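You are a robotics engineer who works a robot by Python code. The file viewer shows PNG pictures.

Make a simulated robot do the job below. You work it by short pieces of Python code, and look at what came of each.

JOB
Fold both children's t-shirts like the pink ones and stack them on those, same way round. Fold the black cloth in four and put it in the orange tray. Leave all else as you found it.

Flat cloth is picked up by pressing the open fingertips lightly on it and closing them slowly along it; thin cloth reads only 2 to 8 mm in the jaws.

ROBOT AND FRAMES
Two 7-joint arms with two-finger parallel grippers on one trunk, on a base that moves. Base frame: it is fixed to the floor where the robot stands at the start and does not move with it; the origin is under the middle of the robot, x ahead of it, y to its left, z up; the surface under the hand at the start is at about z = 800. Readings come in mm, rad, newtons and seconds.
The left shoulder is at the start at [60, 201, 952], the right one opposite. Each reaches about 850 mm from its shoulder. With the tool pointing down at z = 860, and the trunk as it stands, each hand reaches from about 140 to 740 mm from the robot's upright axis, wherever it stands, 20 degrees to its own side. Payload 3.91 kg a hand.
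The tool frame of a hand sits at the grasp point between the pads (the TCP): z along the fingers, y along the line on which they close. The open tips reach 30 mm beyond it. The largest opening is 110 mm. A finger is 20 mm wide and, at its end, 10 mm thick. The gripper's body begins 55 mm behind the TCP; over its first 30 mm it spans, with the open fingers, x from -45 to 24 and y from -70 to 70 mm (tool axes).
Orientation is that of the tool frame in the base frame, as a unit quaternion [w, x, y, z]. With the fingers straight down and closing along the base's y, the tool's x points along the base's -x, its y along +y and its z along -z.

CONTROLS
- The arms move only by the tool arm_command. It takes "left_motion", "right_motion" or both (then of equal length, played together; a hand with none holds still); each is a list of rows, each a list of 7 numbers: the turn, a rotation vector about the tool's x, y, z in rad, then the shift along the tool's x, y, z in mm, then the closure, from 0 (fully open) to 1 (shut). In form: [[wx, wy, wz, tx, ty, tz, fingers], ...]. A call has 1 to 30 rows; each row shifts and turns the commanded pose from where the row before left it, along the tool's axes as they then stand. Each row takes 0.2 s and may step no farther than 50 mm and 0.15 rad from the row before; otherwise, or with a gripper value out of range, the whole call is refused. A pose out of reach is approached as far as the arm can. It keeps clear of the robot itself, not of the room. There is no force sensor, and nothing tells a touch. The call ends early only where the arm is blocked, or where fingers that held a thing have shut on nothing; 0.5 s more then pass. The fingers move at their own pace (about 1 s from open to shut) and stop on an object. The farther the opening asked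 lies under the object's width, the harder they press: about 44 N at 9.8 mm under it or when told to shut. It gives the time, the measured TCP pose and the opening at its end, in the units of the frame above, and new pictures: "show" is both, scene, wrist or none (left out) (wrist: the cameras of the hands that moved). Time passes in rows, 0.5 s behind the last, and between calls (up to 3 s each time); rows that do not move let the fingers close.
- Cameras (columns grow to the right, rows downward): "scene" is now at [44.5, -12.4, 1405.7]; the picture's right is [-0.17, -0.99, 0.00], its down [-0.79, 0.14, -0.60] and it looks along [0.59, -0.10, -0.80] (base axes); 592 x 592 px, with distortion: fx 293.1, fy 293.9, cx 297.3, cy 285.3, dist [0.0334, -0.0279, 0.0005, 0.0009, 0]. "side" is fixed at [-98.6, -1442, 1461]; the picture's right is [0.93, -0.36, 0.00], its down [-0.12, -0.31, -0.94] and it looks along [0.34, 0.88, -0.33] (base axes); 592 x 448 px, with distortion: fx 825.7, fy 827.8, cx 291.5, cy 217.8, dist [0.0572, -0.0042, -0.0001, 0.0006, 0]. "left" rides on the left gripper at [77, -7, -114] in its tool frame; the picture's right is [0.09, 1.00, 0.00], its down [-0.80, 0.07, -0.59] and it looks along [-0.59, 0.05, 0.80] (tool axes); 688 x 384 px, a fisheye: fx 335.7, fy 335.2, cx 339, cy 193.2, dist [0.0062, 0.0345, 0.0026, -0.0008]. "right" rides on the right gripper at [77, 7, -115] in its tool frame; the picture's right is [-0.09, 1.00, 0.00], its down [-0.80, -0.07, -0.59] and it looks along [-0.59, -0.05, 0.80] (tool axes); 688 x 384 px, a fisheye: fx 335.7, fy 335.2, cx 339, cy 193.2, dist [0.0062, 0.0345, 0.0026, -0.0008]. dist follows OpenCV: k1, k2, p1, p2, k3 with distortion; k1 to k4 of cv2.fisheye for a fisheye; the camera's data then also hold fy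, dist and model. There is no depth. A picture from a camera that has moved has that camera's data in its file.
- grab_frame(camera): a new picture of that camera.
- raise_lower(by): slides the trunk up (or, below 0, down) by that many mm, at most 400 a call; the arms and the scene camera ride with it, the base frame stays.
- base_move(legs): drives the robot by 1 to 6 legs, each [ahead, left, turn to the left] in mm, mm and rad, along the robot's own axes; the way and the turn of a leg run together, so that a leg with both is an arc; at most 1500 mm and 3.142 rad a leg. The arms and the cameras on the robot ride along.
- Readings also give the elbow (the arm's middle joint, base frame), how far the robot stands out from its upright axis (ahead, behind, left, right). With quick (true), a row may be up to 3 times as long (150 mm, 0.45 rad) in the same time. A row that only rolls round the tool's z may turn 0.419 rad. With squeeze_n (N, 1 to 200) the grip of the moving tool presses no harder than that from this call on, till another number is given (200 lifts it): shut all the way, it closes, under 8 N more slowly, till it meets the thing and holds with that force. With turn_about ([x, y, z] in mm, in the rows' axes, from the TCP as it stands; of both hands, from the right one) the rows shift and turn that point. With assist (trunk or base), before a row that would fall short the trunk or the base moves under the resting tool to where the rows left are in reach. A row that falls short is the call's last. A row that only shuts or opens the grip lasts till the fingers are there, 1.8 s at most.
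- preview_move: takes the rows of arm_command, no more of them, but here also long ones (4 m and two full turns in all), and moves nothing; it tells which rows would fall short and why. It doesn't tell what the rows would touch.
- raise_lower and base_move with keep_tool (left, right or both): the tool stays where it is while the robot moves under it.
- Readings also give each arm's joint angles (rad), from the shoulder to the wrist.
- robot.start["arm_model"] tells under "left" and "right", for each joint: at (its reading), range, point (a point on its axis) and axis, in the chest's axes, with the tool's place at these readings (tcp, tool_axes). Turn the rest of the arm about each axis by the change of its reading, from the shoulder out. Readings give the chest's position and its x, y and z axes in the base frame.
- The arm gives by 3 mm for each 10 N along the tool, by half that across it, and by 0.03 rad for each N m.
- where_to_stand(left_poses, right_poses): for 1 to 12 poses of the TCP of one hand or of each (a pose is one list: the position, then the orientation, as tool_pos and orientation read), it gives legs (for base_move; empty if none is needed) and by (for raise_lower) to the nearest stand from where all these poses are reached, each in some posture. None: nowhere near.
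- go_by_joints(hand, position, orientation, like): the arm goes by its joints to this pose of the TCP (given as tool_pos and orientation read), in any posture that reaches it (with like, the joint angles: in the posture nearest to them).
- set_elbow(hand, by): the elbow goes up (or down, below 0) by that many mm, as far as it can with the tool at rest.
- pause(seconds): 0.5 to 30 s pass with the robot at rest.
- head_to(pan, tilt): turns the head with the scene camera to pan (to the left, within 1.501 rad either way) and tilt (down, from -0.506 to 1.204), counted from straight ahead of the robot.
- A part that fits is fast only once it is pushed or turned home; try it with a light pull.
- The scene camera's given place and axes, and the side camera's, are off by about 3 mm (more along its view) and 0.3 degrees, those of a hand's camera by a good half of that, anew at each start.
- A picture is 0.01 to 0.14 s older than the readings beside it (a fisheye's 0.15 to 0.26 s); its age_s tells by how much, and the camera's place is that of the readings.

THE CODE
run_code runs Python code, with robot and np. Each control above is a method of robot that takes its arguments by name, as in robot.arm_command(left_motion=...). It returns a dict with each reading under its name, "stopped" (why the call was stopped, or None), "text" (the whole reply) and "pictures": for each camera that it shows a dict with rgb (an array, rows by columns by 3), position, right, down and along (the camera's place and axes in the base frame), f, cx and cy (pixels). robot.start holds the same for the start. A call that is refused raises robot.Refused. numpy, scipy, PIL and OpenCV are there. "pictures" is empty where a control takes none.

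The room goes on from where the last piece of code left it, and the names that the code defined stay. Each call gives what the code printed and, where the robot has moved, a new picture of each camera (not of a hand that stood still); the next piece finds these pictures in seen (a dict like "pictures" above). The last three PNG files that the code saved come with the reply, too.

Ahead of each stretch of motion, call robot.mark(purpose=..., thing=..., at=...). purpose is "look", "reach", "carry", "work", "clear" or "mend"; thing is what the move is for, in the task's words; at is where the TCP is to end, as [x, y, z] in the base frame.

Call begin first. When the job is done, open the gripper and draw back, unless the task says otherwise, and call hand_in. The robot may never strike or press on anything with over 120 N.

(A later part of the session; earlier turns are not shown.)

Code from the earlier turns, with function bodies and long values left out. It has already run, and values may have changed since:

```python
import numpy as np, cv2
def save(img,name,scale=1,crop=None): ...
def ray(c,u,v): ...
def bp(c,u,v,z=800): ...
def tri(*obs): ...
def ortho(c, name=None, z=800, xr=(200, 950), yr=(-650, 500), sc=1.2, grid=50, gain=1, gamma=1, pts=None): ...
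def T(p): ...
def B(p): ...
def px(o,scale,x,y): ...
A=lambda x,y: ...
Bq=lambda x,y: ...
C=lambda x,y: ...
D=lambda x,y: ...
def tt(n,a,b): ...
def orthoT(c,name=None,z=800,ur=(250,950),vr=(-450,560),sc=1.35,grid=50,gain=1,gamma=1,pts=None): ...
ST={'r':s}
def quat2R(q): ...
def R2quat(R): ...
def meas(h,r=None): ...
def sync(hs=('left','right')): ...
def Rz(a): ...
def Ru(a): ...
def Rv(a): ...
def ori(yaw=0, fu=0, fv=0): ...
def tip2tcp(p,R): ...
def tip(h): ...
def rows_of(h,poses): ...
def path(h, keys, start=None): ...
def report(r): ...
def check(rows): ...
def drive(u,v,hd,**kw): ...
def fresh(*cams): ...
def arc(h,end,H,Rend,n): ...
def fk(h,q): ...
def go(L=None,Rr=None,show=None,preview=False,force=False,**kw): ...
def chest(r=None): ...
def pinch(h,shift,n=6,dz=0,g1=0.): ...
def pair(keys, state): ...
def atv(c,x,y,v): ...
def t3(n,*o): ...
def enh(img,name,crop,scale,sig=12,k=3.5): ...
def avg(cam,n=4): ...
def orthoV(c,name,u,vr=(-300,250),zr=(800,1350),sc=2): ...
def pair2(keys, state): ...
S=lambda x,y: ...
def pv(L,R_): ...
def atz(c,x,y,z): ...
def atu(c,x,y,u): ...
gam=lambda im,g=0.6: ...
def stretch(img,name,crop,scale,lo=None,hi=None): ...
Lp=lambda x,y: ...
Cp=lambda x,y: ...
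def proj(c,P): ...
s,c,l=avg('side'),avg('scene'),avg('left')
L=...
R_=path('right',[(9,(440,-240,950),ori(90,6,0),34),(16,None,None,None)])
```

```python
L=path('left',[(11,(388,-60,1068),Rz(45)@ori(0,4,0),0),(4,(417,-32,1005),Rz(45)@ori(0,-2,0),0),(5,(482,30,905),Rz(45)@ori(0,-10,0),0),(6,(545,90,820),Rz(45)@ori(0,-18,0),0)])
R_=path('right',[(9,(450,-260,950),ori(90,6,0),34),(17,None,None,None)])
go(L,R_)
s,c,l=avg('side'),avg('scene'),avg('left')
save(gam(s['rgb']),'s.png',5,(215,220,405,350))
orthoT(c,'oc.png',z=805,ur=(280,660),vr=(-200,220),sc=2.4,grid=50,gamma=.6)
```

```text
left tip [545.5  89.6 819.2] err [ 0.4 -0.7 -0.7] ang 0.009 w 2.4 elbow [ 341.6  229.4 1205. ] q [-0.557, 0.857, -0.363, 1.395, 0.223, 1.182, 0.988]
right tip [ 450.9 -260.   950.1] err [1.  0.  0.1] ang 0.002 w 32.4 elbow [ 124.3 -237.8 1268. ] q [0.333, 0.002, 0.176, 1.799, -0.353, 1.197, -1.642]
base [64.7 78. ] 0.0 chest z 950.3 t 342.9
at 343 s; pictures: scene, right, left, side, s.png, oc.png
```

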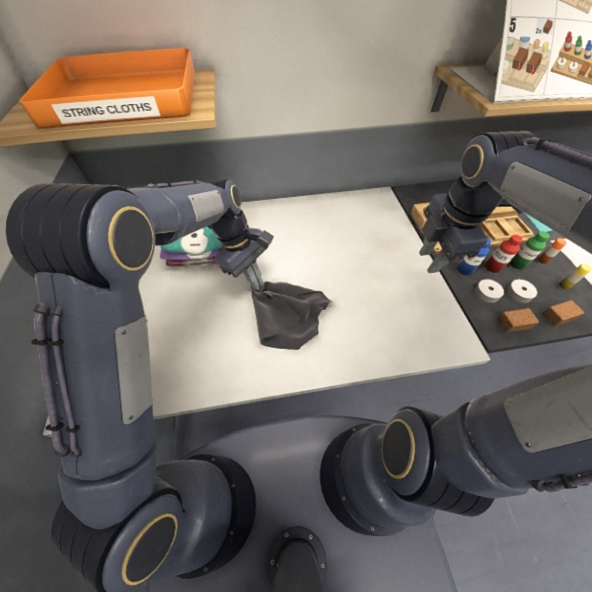

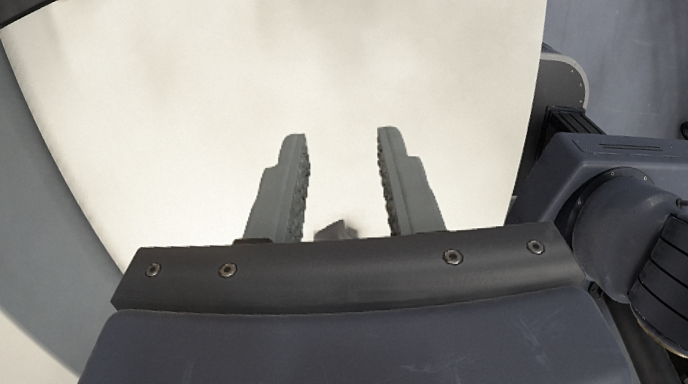

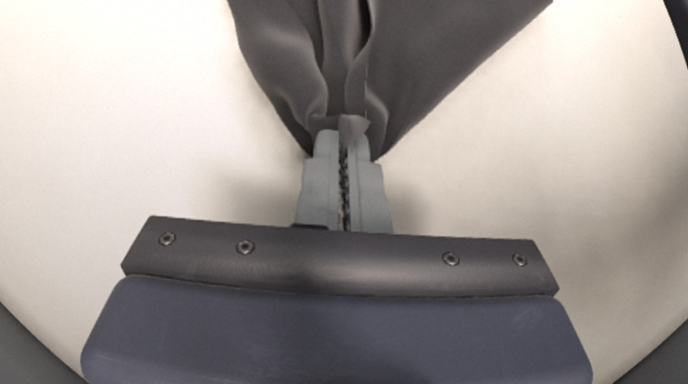

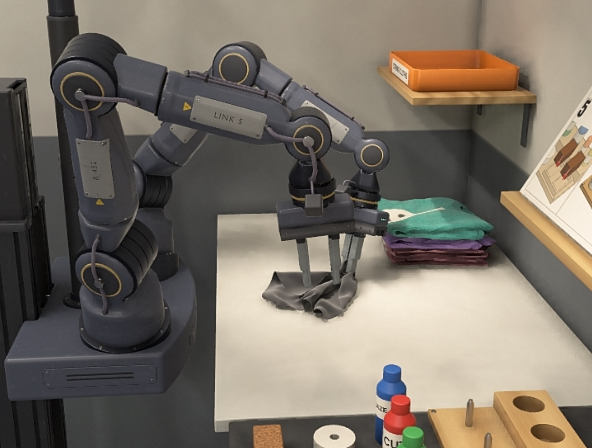

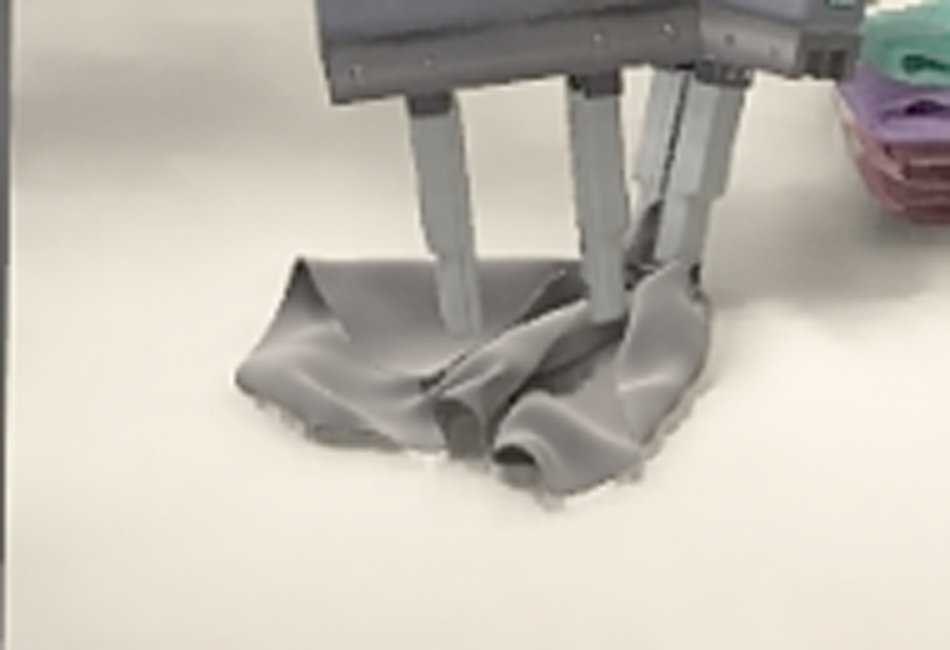

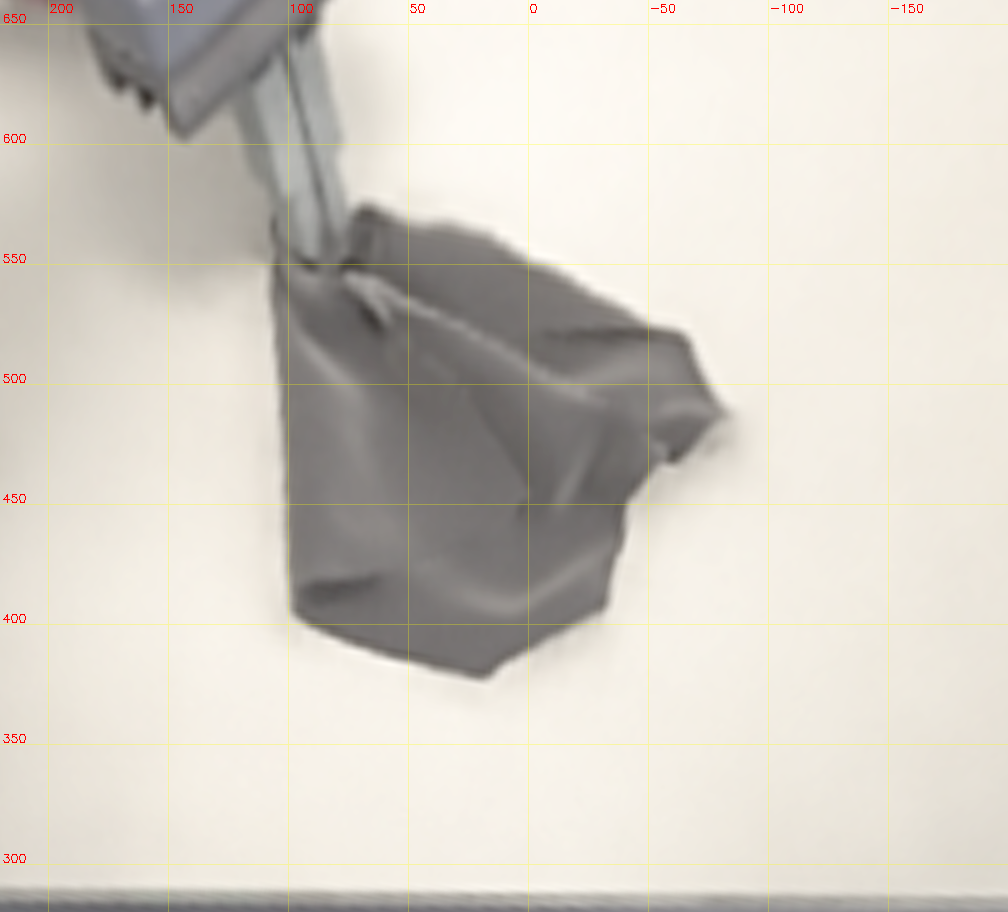

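```python
robot.mark(purpose="clear",thing="black cloth",at=B([500,50,975]).tolist())
L=path('left',[(3,(546,91,816),None,30),(3,(556,100,855),None,34),(7,(490,45,945),Rz(35)@ori(0,-16,0),34)])
go(L)
s,c,l=avg('side'),avg('scene'),avg('left')
stretch(s['rgb'],'s.png',(245,255,385,335),8,50,170)
stretch(l['rgb'],'l.png',(160,0,540,240),3,45,150)
```

```text
left tip [490.3  44.1 943.6] err [ 0.1 -1.  -1.3] ang 0.005 w 33.2 elbow [ 279.   233.1 1248. ] q [-0.761, 0.681, -0.326, 1.333, 0.141, 1.443, 1.087]
right tip [ 451.  -260.3  949.9] err [ 1.  -0.3 -0.1] ang 0.002 w 32.4 elbow [ 125.2 -237.5 1268. ] q [0.333, 0.003, 0.175, 1.798, -0.353, 1.197, -1.642]
base [64.7 78. ] 0.0 chest z 950.2 t 350.8
at 351 s; pictures: scene, left, side, s.png, l.png
```

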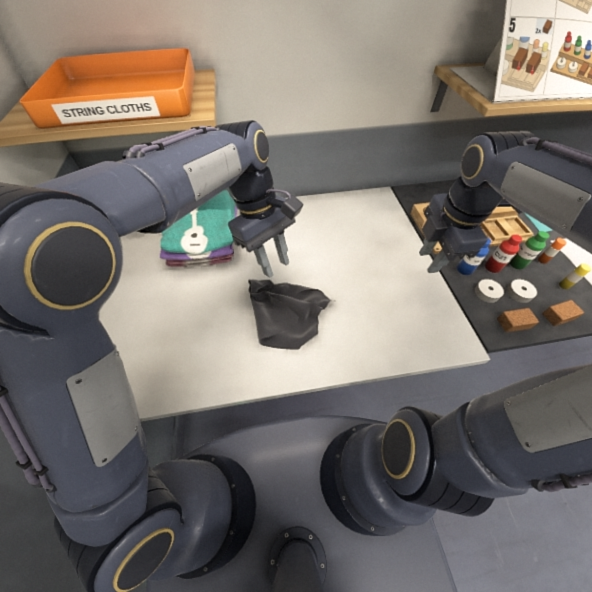

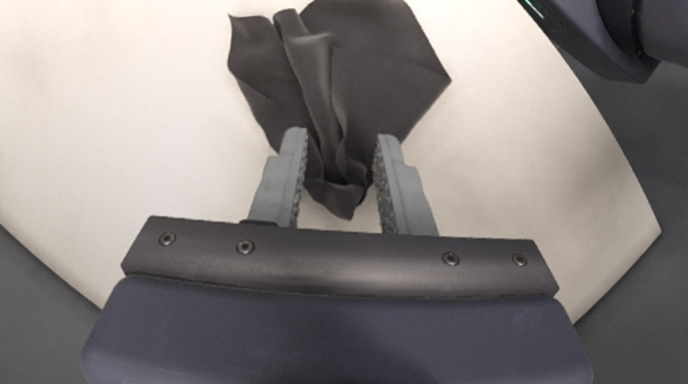

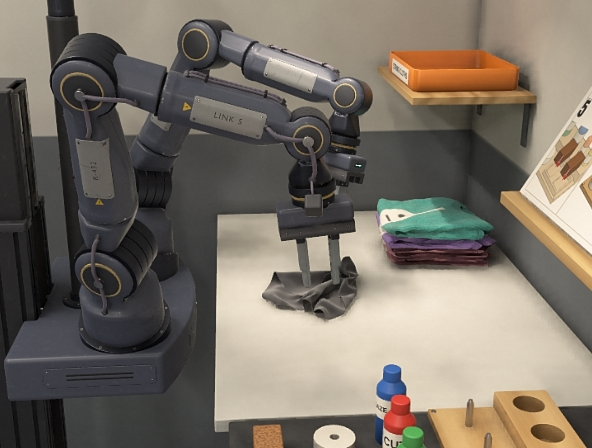

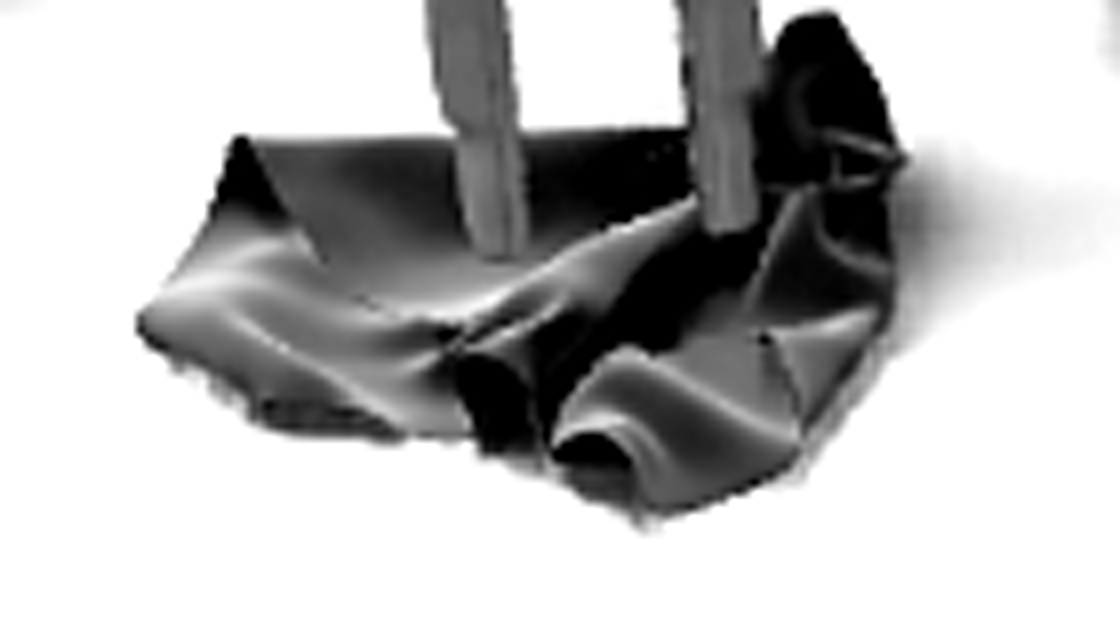

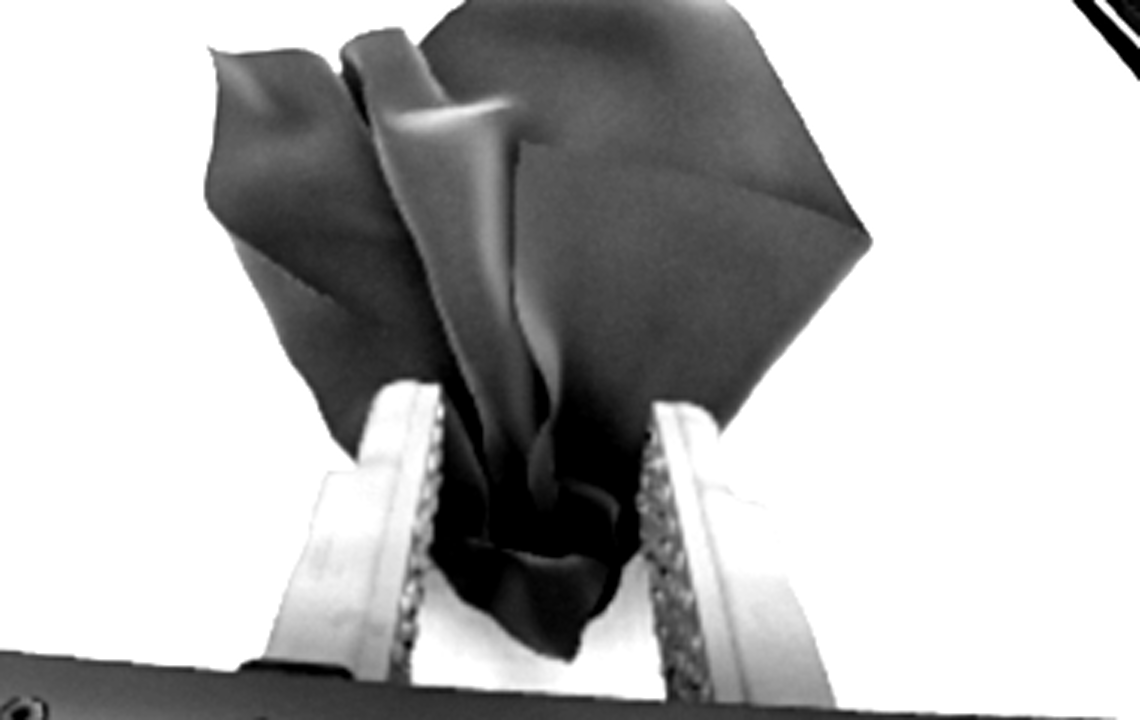

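```python
l=avg('left')
enh(l['rgb'],'l.png',(210,0,465,230),4.4)
stretch(c['rgb'],'c.png',(240,272,340,355),11,45,120)
enh(s['rgb'],'s.png',(255,250,365,330),10)
orthoT(l,'ol.png',z=812,ur=(360,600),vr=(-110,130),sc=4,grid=20,gamma=.6)
```

```text
at 351 s; pictures: c.png, s.png, ol.png
```

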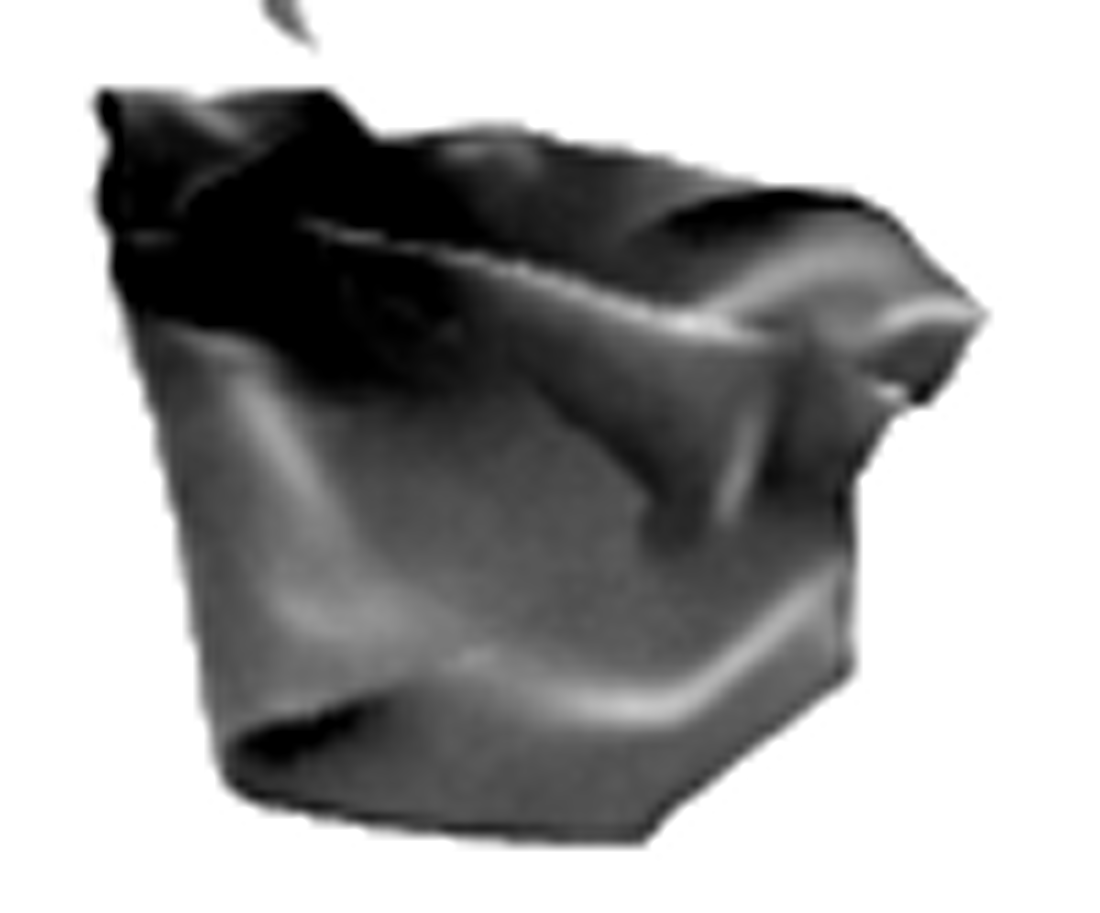

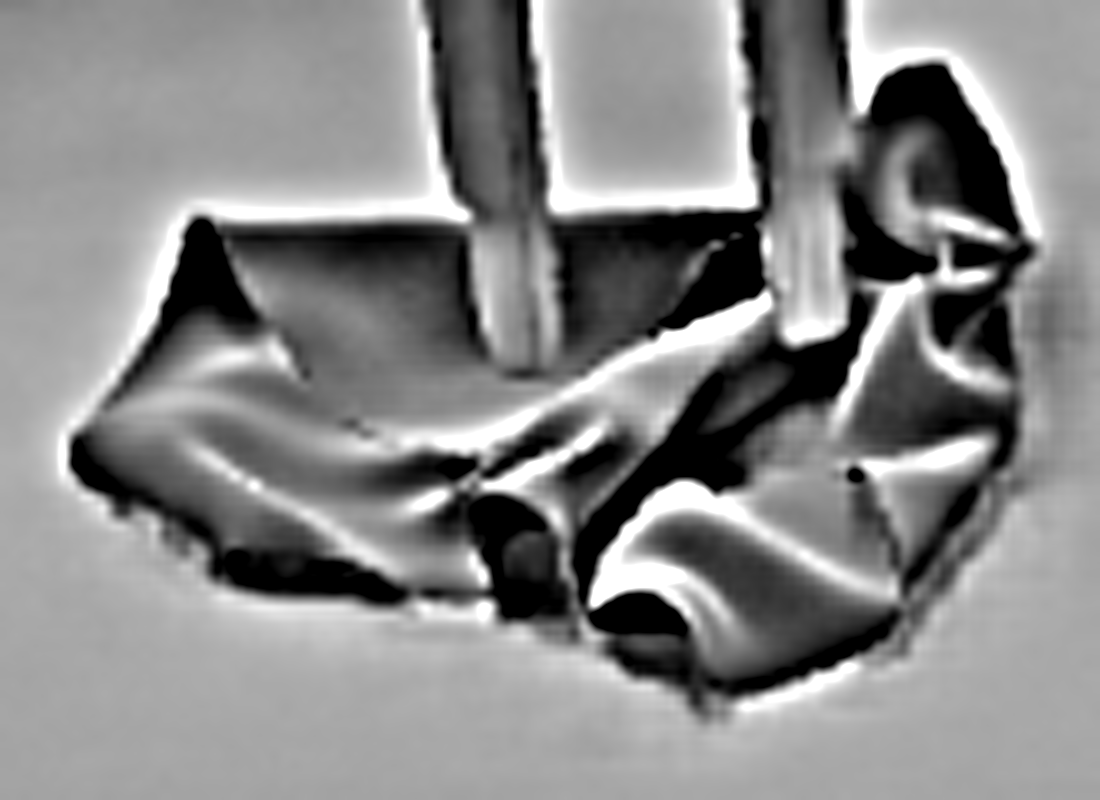

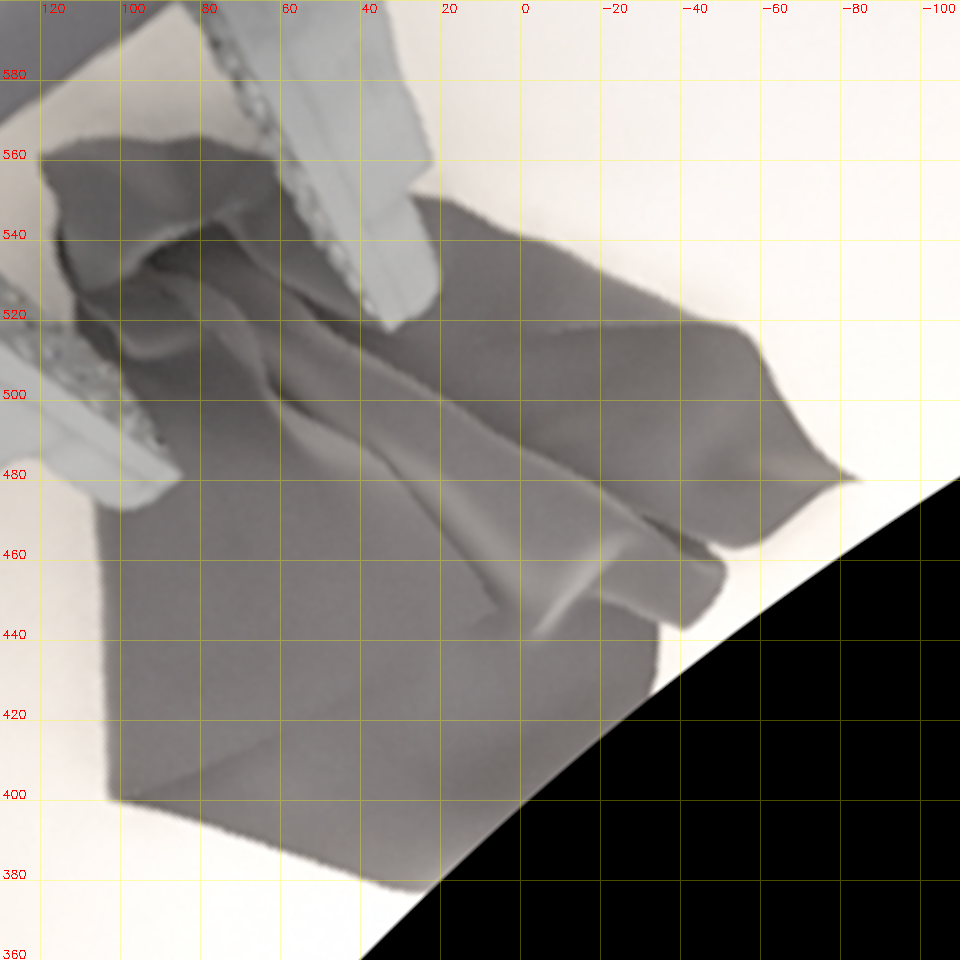

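```python
t3('P',(l,230,15.7),(s,255+715/10,250+692/10),(c,240+986/11,272+314/11))
robot.mark(purpose="reach",thing="black cloth",at=B([482,-72,880]).tolist())
L=path('left',[(7,(485,130,965),ori(-20,0,-20),40),(8,(480,175,975),ori(-75,0,-35),50)])
R_=path('right',[(9,(470,-130,910),ori(25,4,0),34),(6,(482,-72,852),ori(0,0,3),34)])
go(L,R_)
r_=avg('right');orthoT(r_,'or.png',z=805,ur=(420,560),vr=(-130,10),sc=6,grid=10,gamma=.6)
```

```text
P [484.3 -83.6 802.4] [4.1, 2.8, 5.7]
left tip [480.  174.9 974.1] err [-0.2 -0.2 -0.9] ang 0.007 w 50.4 elbow [ 189.6  383.1 1266. ] q [-0.19, 0.197, -0.065, 1.759, 0.291, 1.161, -1.293]
right tip [481.9 -71.3 851.6] err [-0.1  0.6 -0.4] ang 0.005 w 32.4 elbow [ 253.1 -229.5 1244. ] q [0.003, 0.389, 0.286, 1.883, -0.464, 1.016, 0.538]
base [64.7 78. ] 0.0 chest z 949.8 t 354.3
at 354 s; pictures: scene, right, left, side, or.png
```

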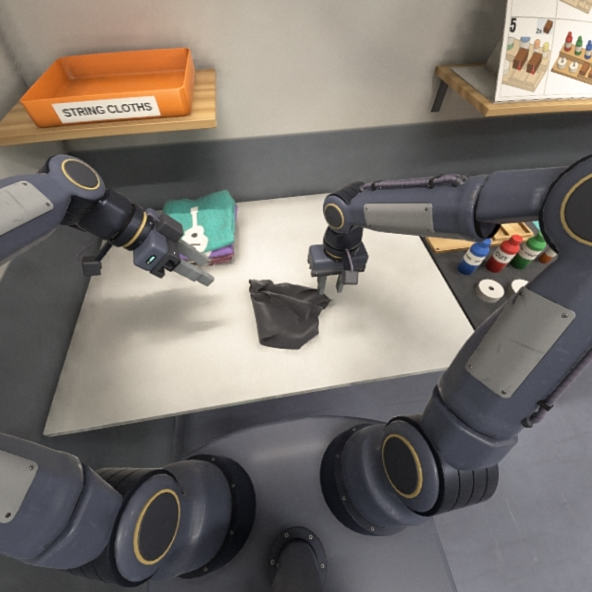

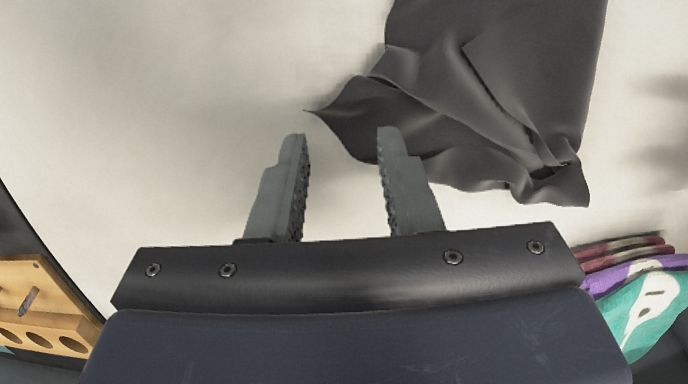

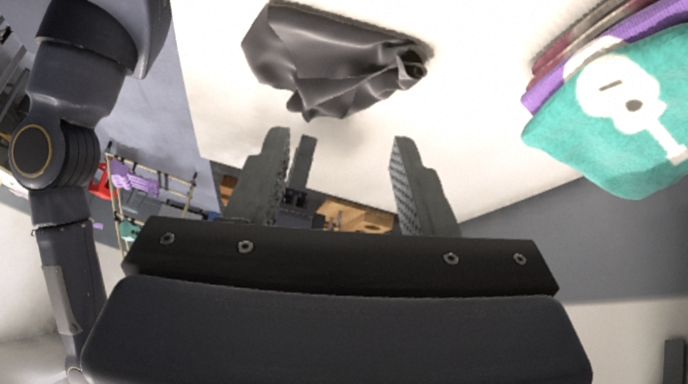

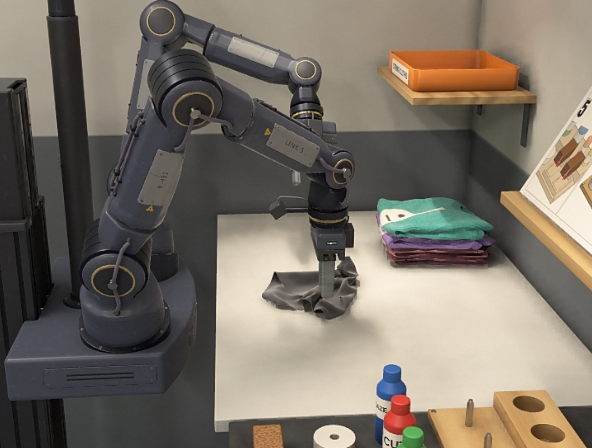

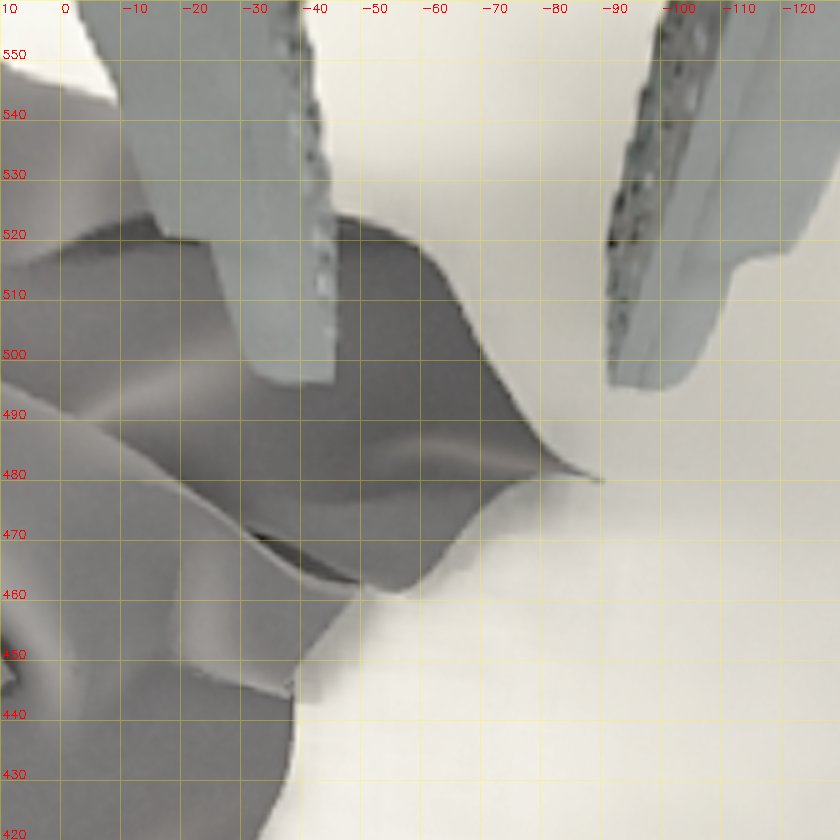

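```python
go(None,path('right',[(5,(485,-73,799.8),None,40)]))
r0=avg('right')
r=go(None,pinch('right',[0,15,0],n=7,dz=-0.5))
r_=avg('right')
save(np.vstack([gam(r0['rgb'])[30:250,200:500],gam(r_['rgb'])[30:250,200:500]]),'w.png',2.4)
```

```text
left tip [479.8 175.3 974.2] err [-0.3  0.3 -0.8] ang 0.005 w 50.4 elbow [ 189.6  383.1 1266. ] q [-0.19, 0.197, -0.065, 1.759, 0.291, 1.162, -1.295]
right tip [485.2 -71.9 801.4] err [0.3 1.  1.6] ang 0.004 w 40.4 elbow [ 283.3 -225.9 1230. ] q [0.01, 0.492, 0.237, 1.925, -0.532, 0.876, 0.574]
base [64.7 78. ] 0.0 chest z 949.9 t 355.9
left tip [479.9 175.3 974.3] err [-0.2  0.2 -0.7] ang 0.004 w 50.4 elbow [ 189.6  383.1 1266. ] q [-0.19, 0.197, -0.065, 1.758, 0.291, 1.162, -1.293]
right tip [485.1 -57.4 801. ] err [0.3 0.7 1.7] ang 0.006 w 2.0 elbow [ 289.6 -218.9 1229. ] q [-0.03, 0.511, 0.237, 1.916, -0.536, 0.881, 0.618]
base [64.7 78. ] 0.0 chest z 949.8 t 357.8
at 358 s; pictures: scene, right, side, w.png
```

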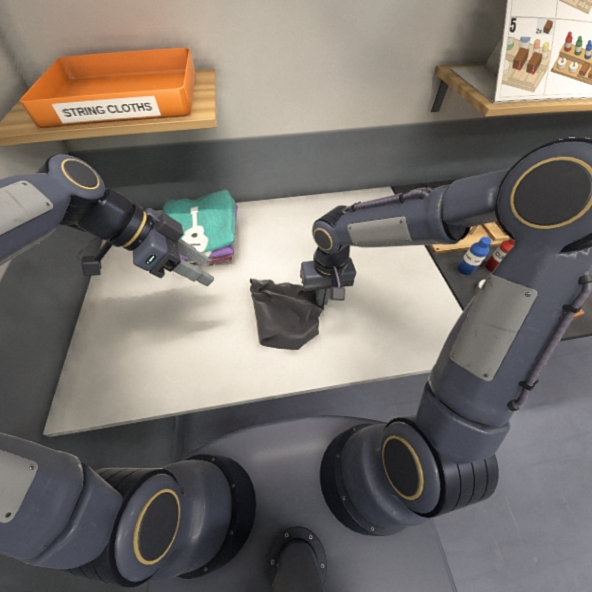

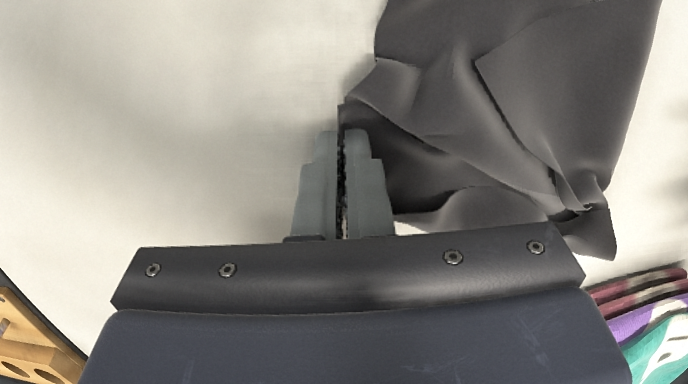

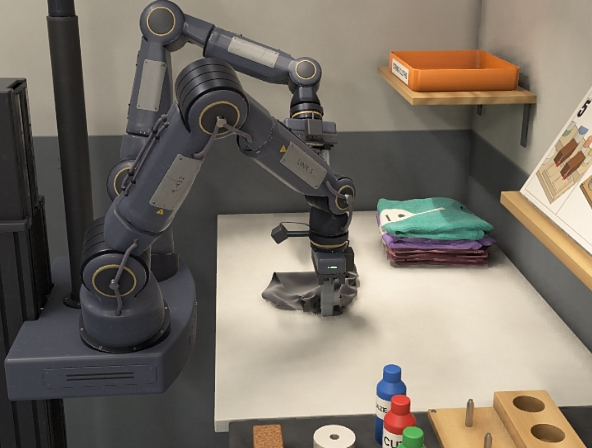

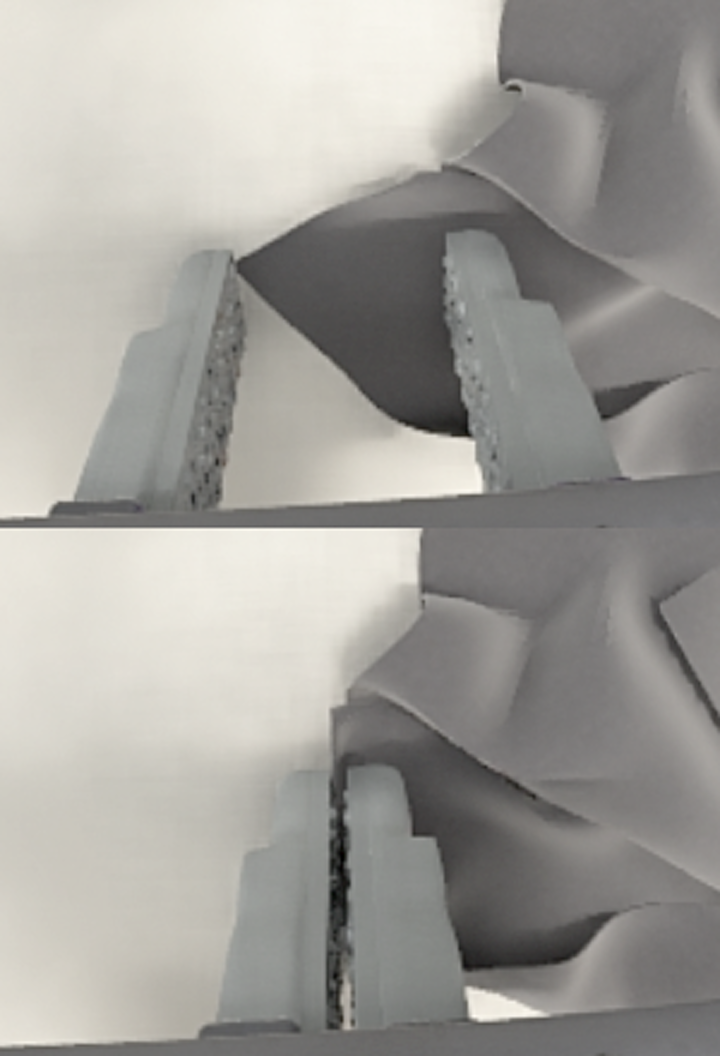

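```python
robot.mark(purpose="work",thing="black cloth",at=B([485,-60,1170]).tolist())
R_=path('right',[(4,(484,-50,860),ori(5,0,3),0),(8,(485,-45,1050),ori(55,8,0),0),(5,(490,-55,1140),ori(90,14,0),0)])
go(None,R_)
robot.grab_frame(camera='side')
s,c,l,r_=avg('side'),avg('scene'),avg('left'),avg('right')
stretch(s['rgb'],'s.png',(270,100,400,320),4.5,40,150)
stretch(c['rgb'],'c.png',(250,170,400,340),6,35,130)
```

```text
left tip [480.  175.3 974.2] err [-0.1  0.2 -0.8] ang 0.004 w 50.4 elbow [ 190.6  383.4 1266. ] q [-0.188, 0.197, -0.065, 1.759, 0.291, 1.162, -1.295]
right tip [ 489.6  -55.3 1140. ] err [-0.3 -0.2 -0. ] ang 0.006 w 1.6 elbow [ 195.8 -229.5 1263. ] q [-0.091, 0.215, 0.642, 1.269, -0.557, 1.723, -0.969]
base [64.7 78. ] 0.0 chest z 950.3 t 362.4
at 365 s; pictures: scene, right, side, s.png, c.png
```

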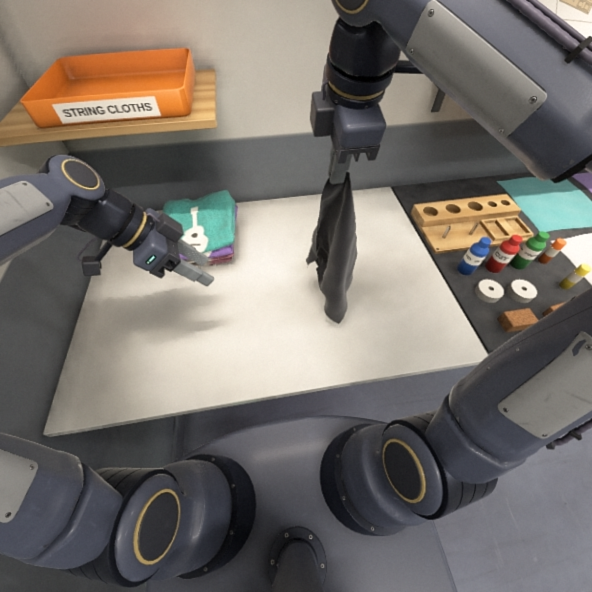

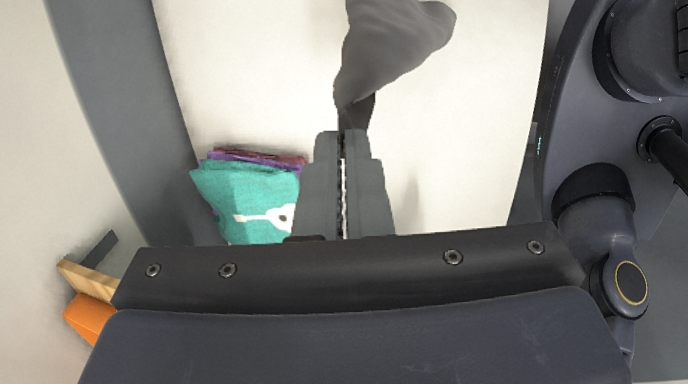

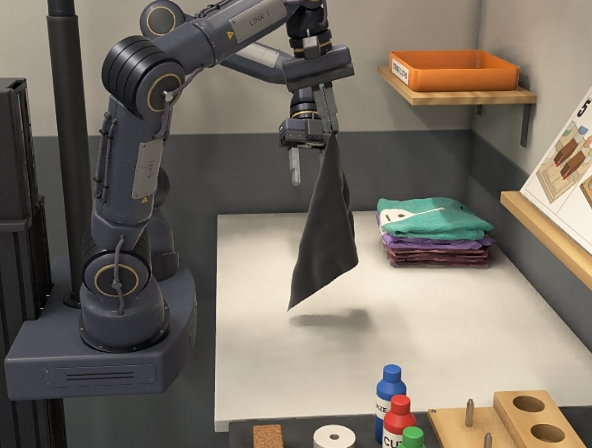

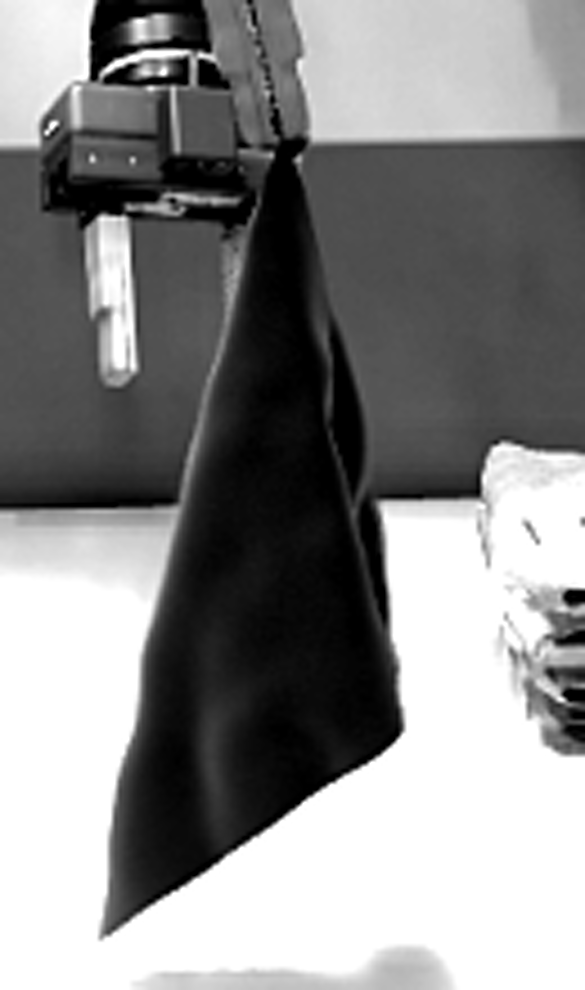

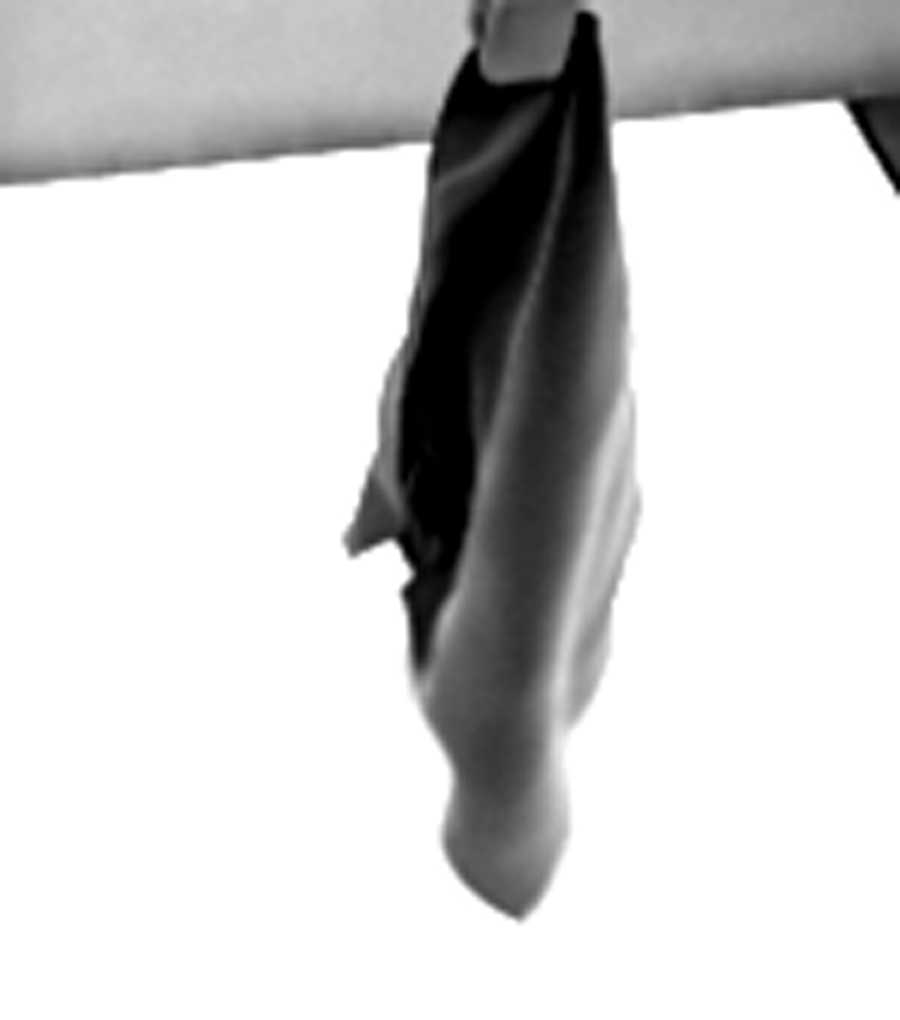

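```python
save(gam(l['rgb']),'l.png',2)
stretch(l['rgb'],'l2.png',(230,20,420,240),4.5,20,130)
t3('bottom',(s,270+102/4.5,100+938/4.5),(c,250+520/6,170+920/6))
t3('right side corner',(s,270+402/4.5,100+735/4.5),(c,250+640/6,170+505/6))
```

```text
bottom [420.5 -77.5 818.4] [3.2, 3.2]
right side corner [ 527.3 -138.7  925.3] [4.5, 4.5]
at 365 s; pictures: l.png, l2.png
```

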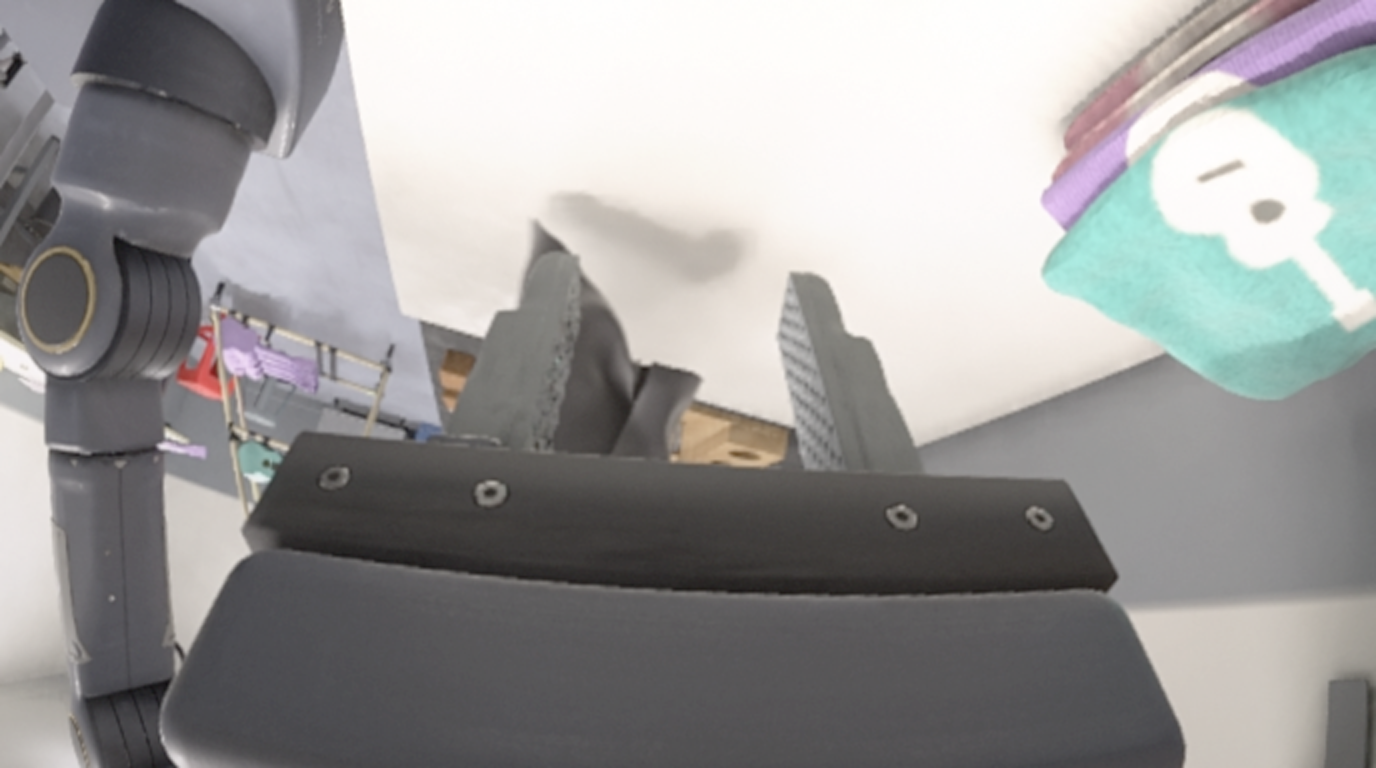

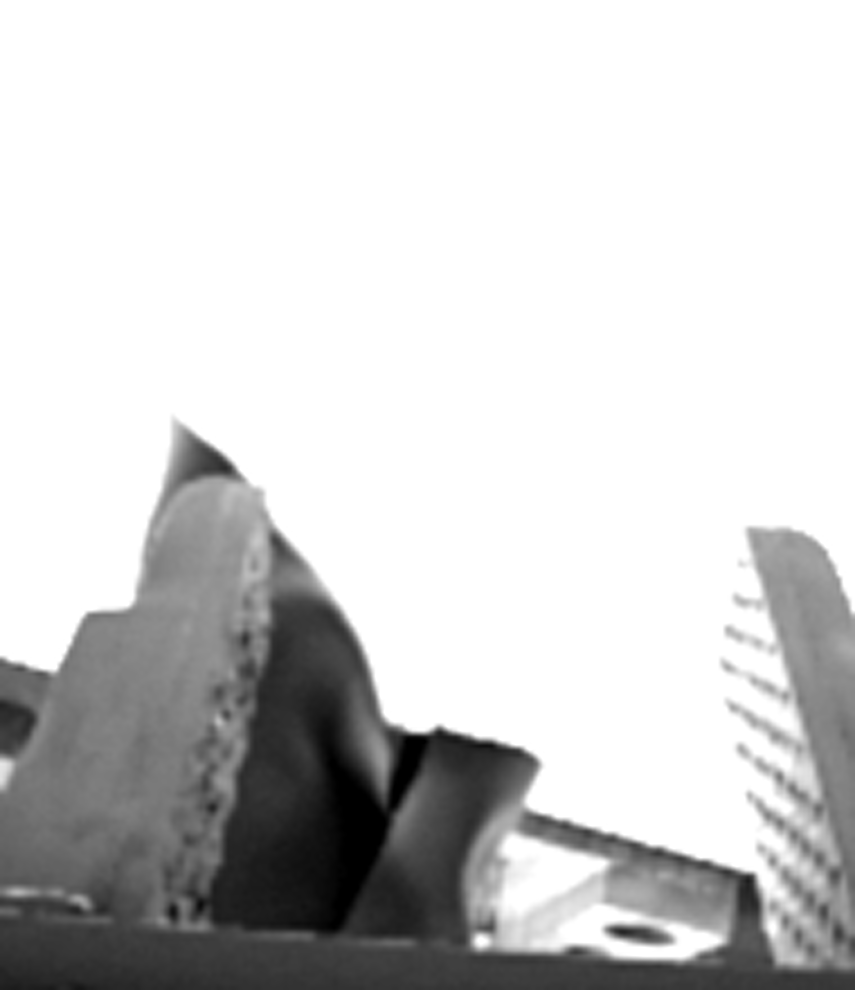

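```python
l,c,s=avg('left'),avg('scene'),avg('side')
stretch(l['rgb'],'l2.png',(285,150,375,235),11,15,110)
stretch(c['rgb'],'c.png',(298,205,350,295),11,25,110)
for a in ((326.7,182.2),(350,189.5),(316,181)):
    for b in ((307.5,260),(308.5,262.6),(317,268.5)): t3(str((a,b)),(l,*a),(c,*b))
print(T(l['position']))
```

```text
((326.7, 182.2), (307.5, 260)) [519.  -27.3 920.1] [6.7, 6.7]
((326.7, 182.2), (308.5, 262.6)) [517.4 -29.2 917.3] [3.9, 3.9]
((326.7, 182.2), (317, 268.5)) [516.1 -48.7 905. ] [2.7, 2.7]
((350, 189.5), (307.5, 260)) [540.4 -31.5 911.5] [3.9, 3.9]
((350, 189.5), (308.5, 262.6)) [538.7 -33.2 908.8] [6.9, 6.9]
((350, 189.5), (317, 268.5)) [538.  -52.7 896.5] [14.3, 14.3]
((316, 181), (307.5, 260)) [509.2 -24.9 925.9] [10.4, 10.4]
((316, 181), (308.5, 262.6)) [507.6 -27.  923.1] [7.6, 7.6]
((316, 181), (317, 268.5)) [505.9 -46.1 911.2] [1.4, 1.4]
[ 452.6  316.7 1051.4]
at 365 s; pictures: l2.png, c.png
```

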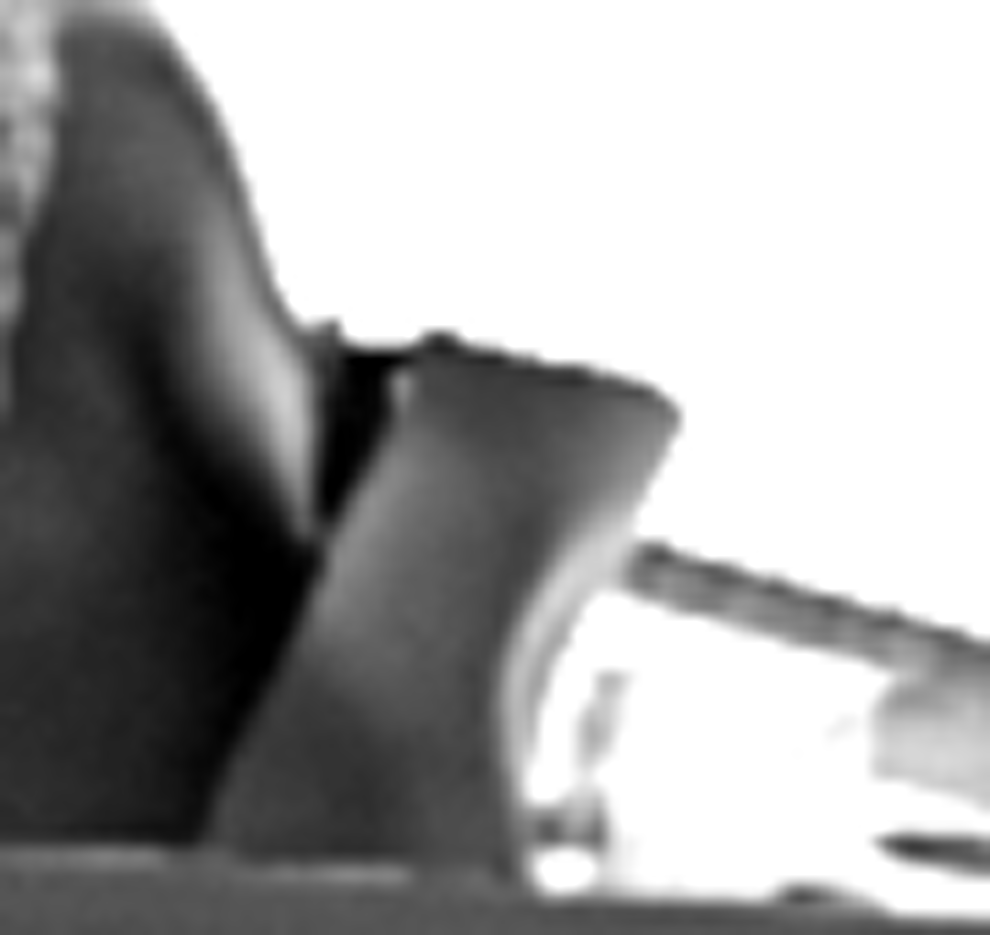

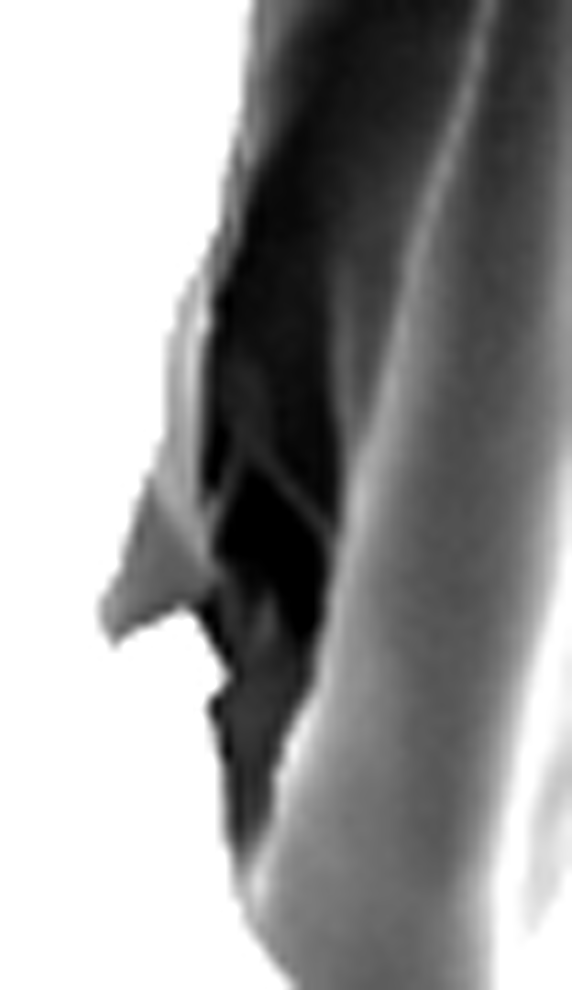

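```python
robot.mark(purpose="work",thing="black cloth",at=B([545,-95,1175]).tolist())
R_=path('right',[(11,(520,-75,1146),ori(0,14,0),0),(11,(548,-95,1146),ori(-90,14,0),0)])
L=path('left',[(8,None,None,None),(14,(440,105,985),Rz(40)@ori(-90,0,-55),56)])
go(L,R_);print(ST['r']['stands out'])
robot.grab_frame(camera='side')
s,c,l,r_=avg('side'),avg('scene'),avg('left'),avg('right')
stretch(s['rgb'],'s.png',(300,110,430,330),4.5,25,130)
stretch(c['rgb'],'c.png',(270,140,420,310),6,25,120)
stretch(l['rgb'],'l.png',(230,0,460,240),4,20,130)
```

```text
left tip [440.6 105.  983.5] err [ 0.6 -0.1 -1.4] ang 0.004 w 56.4 elbow [  85.5  408.1 1261. ] q [-0.311, -0.122, 0.099, 2.334, 0.614, 0.276, -1.108]
right tip [ 548.   -95.2 1146.3] err [-0.  -0.2  0.3] ang 0.003 w 1.6 elbow [ 218.9 -205.2 1264. ] q [-0.305, 0.298, 0.195, 1.063, -0.478, 1.705, 1.93]
base [64.7 78. ] 0.0 chest z 950.3 t 369.7
[520.0, 290.0, 400.0, 360.0]
at 372 s; pictures: scene, right, left, side, s.png, c.png, l.png
```

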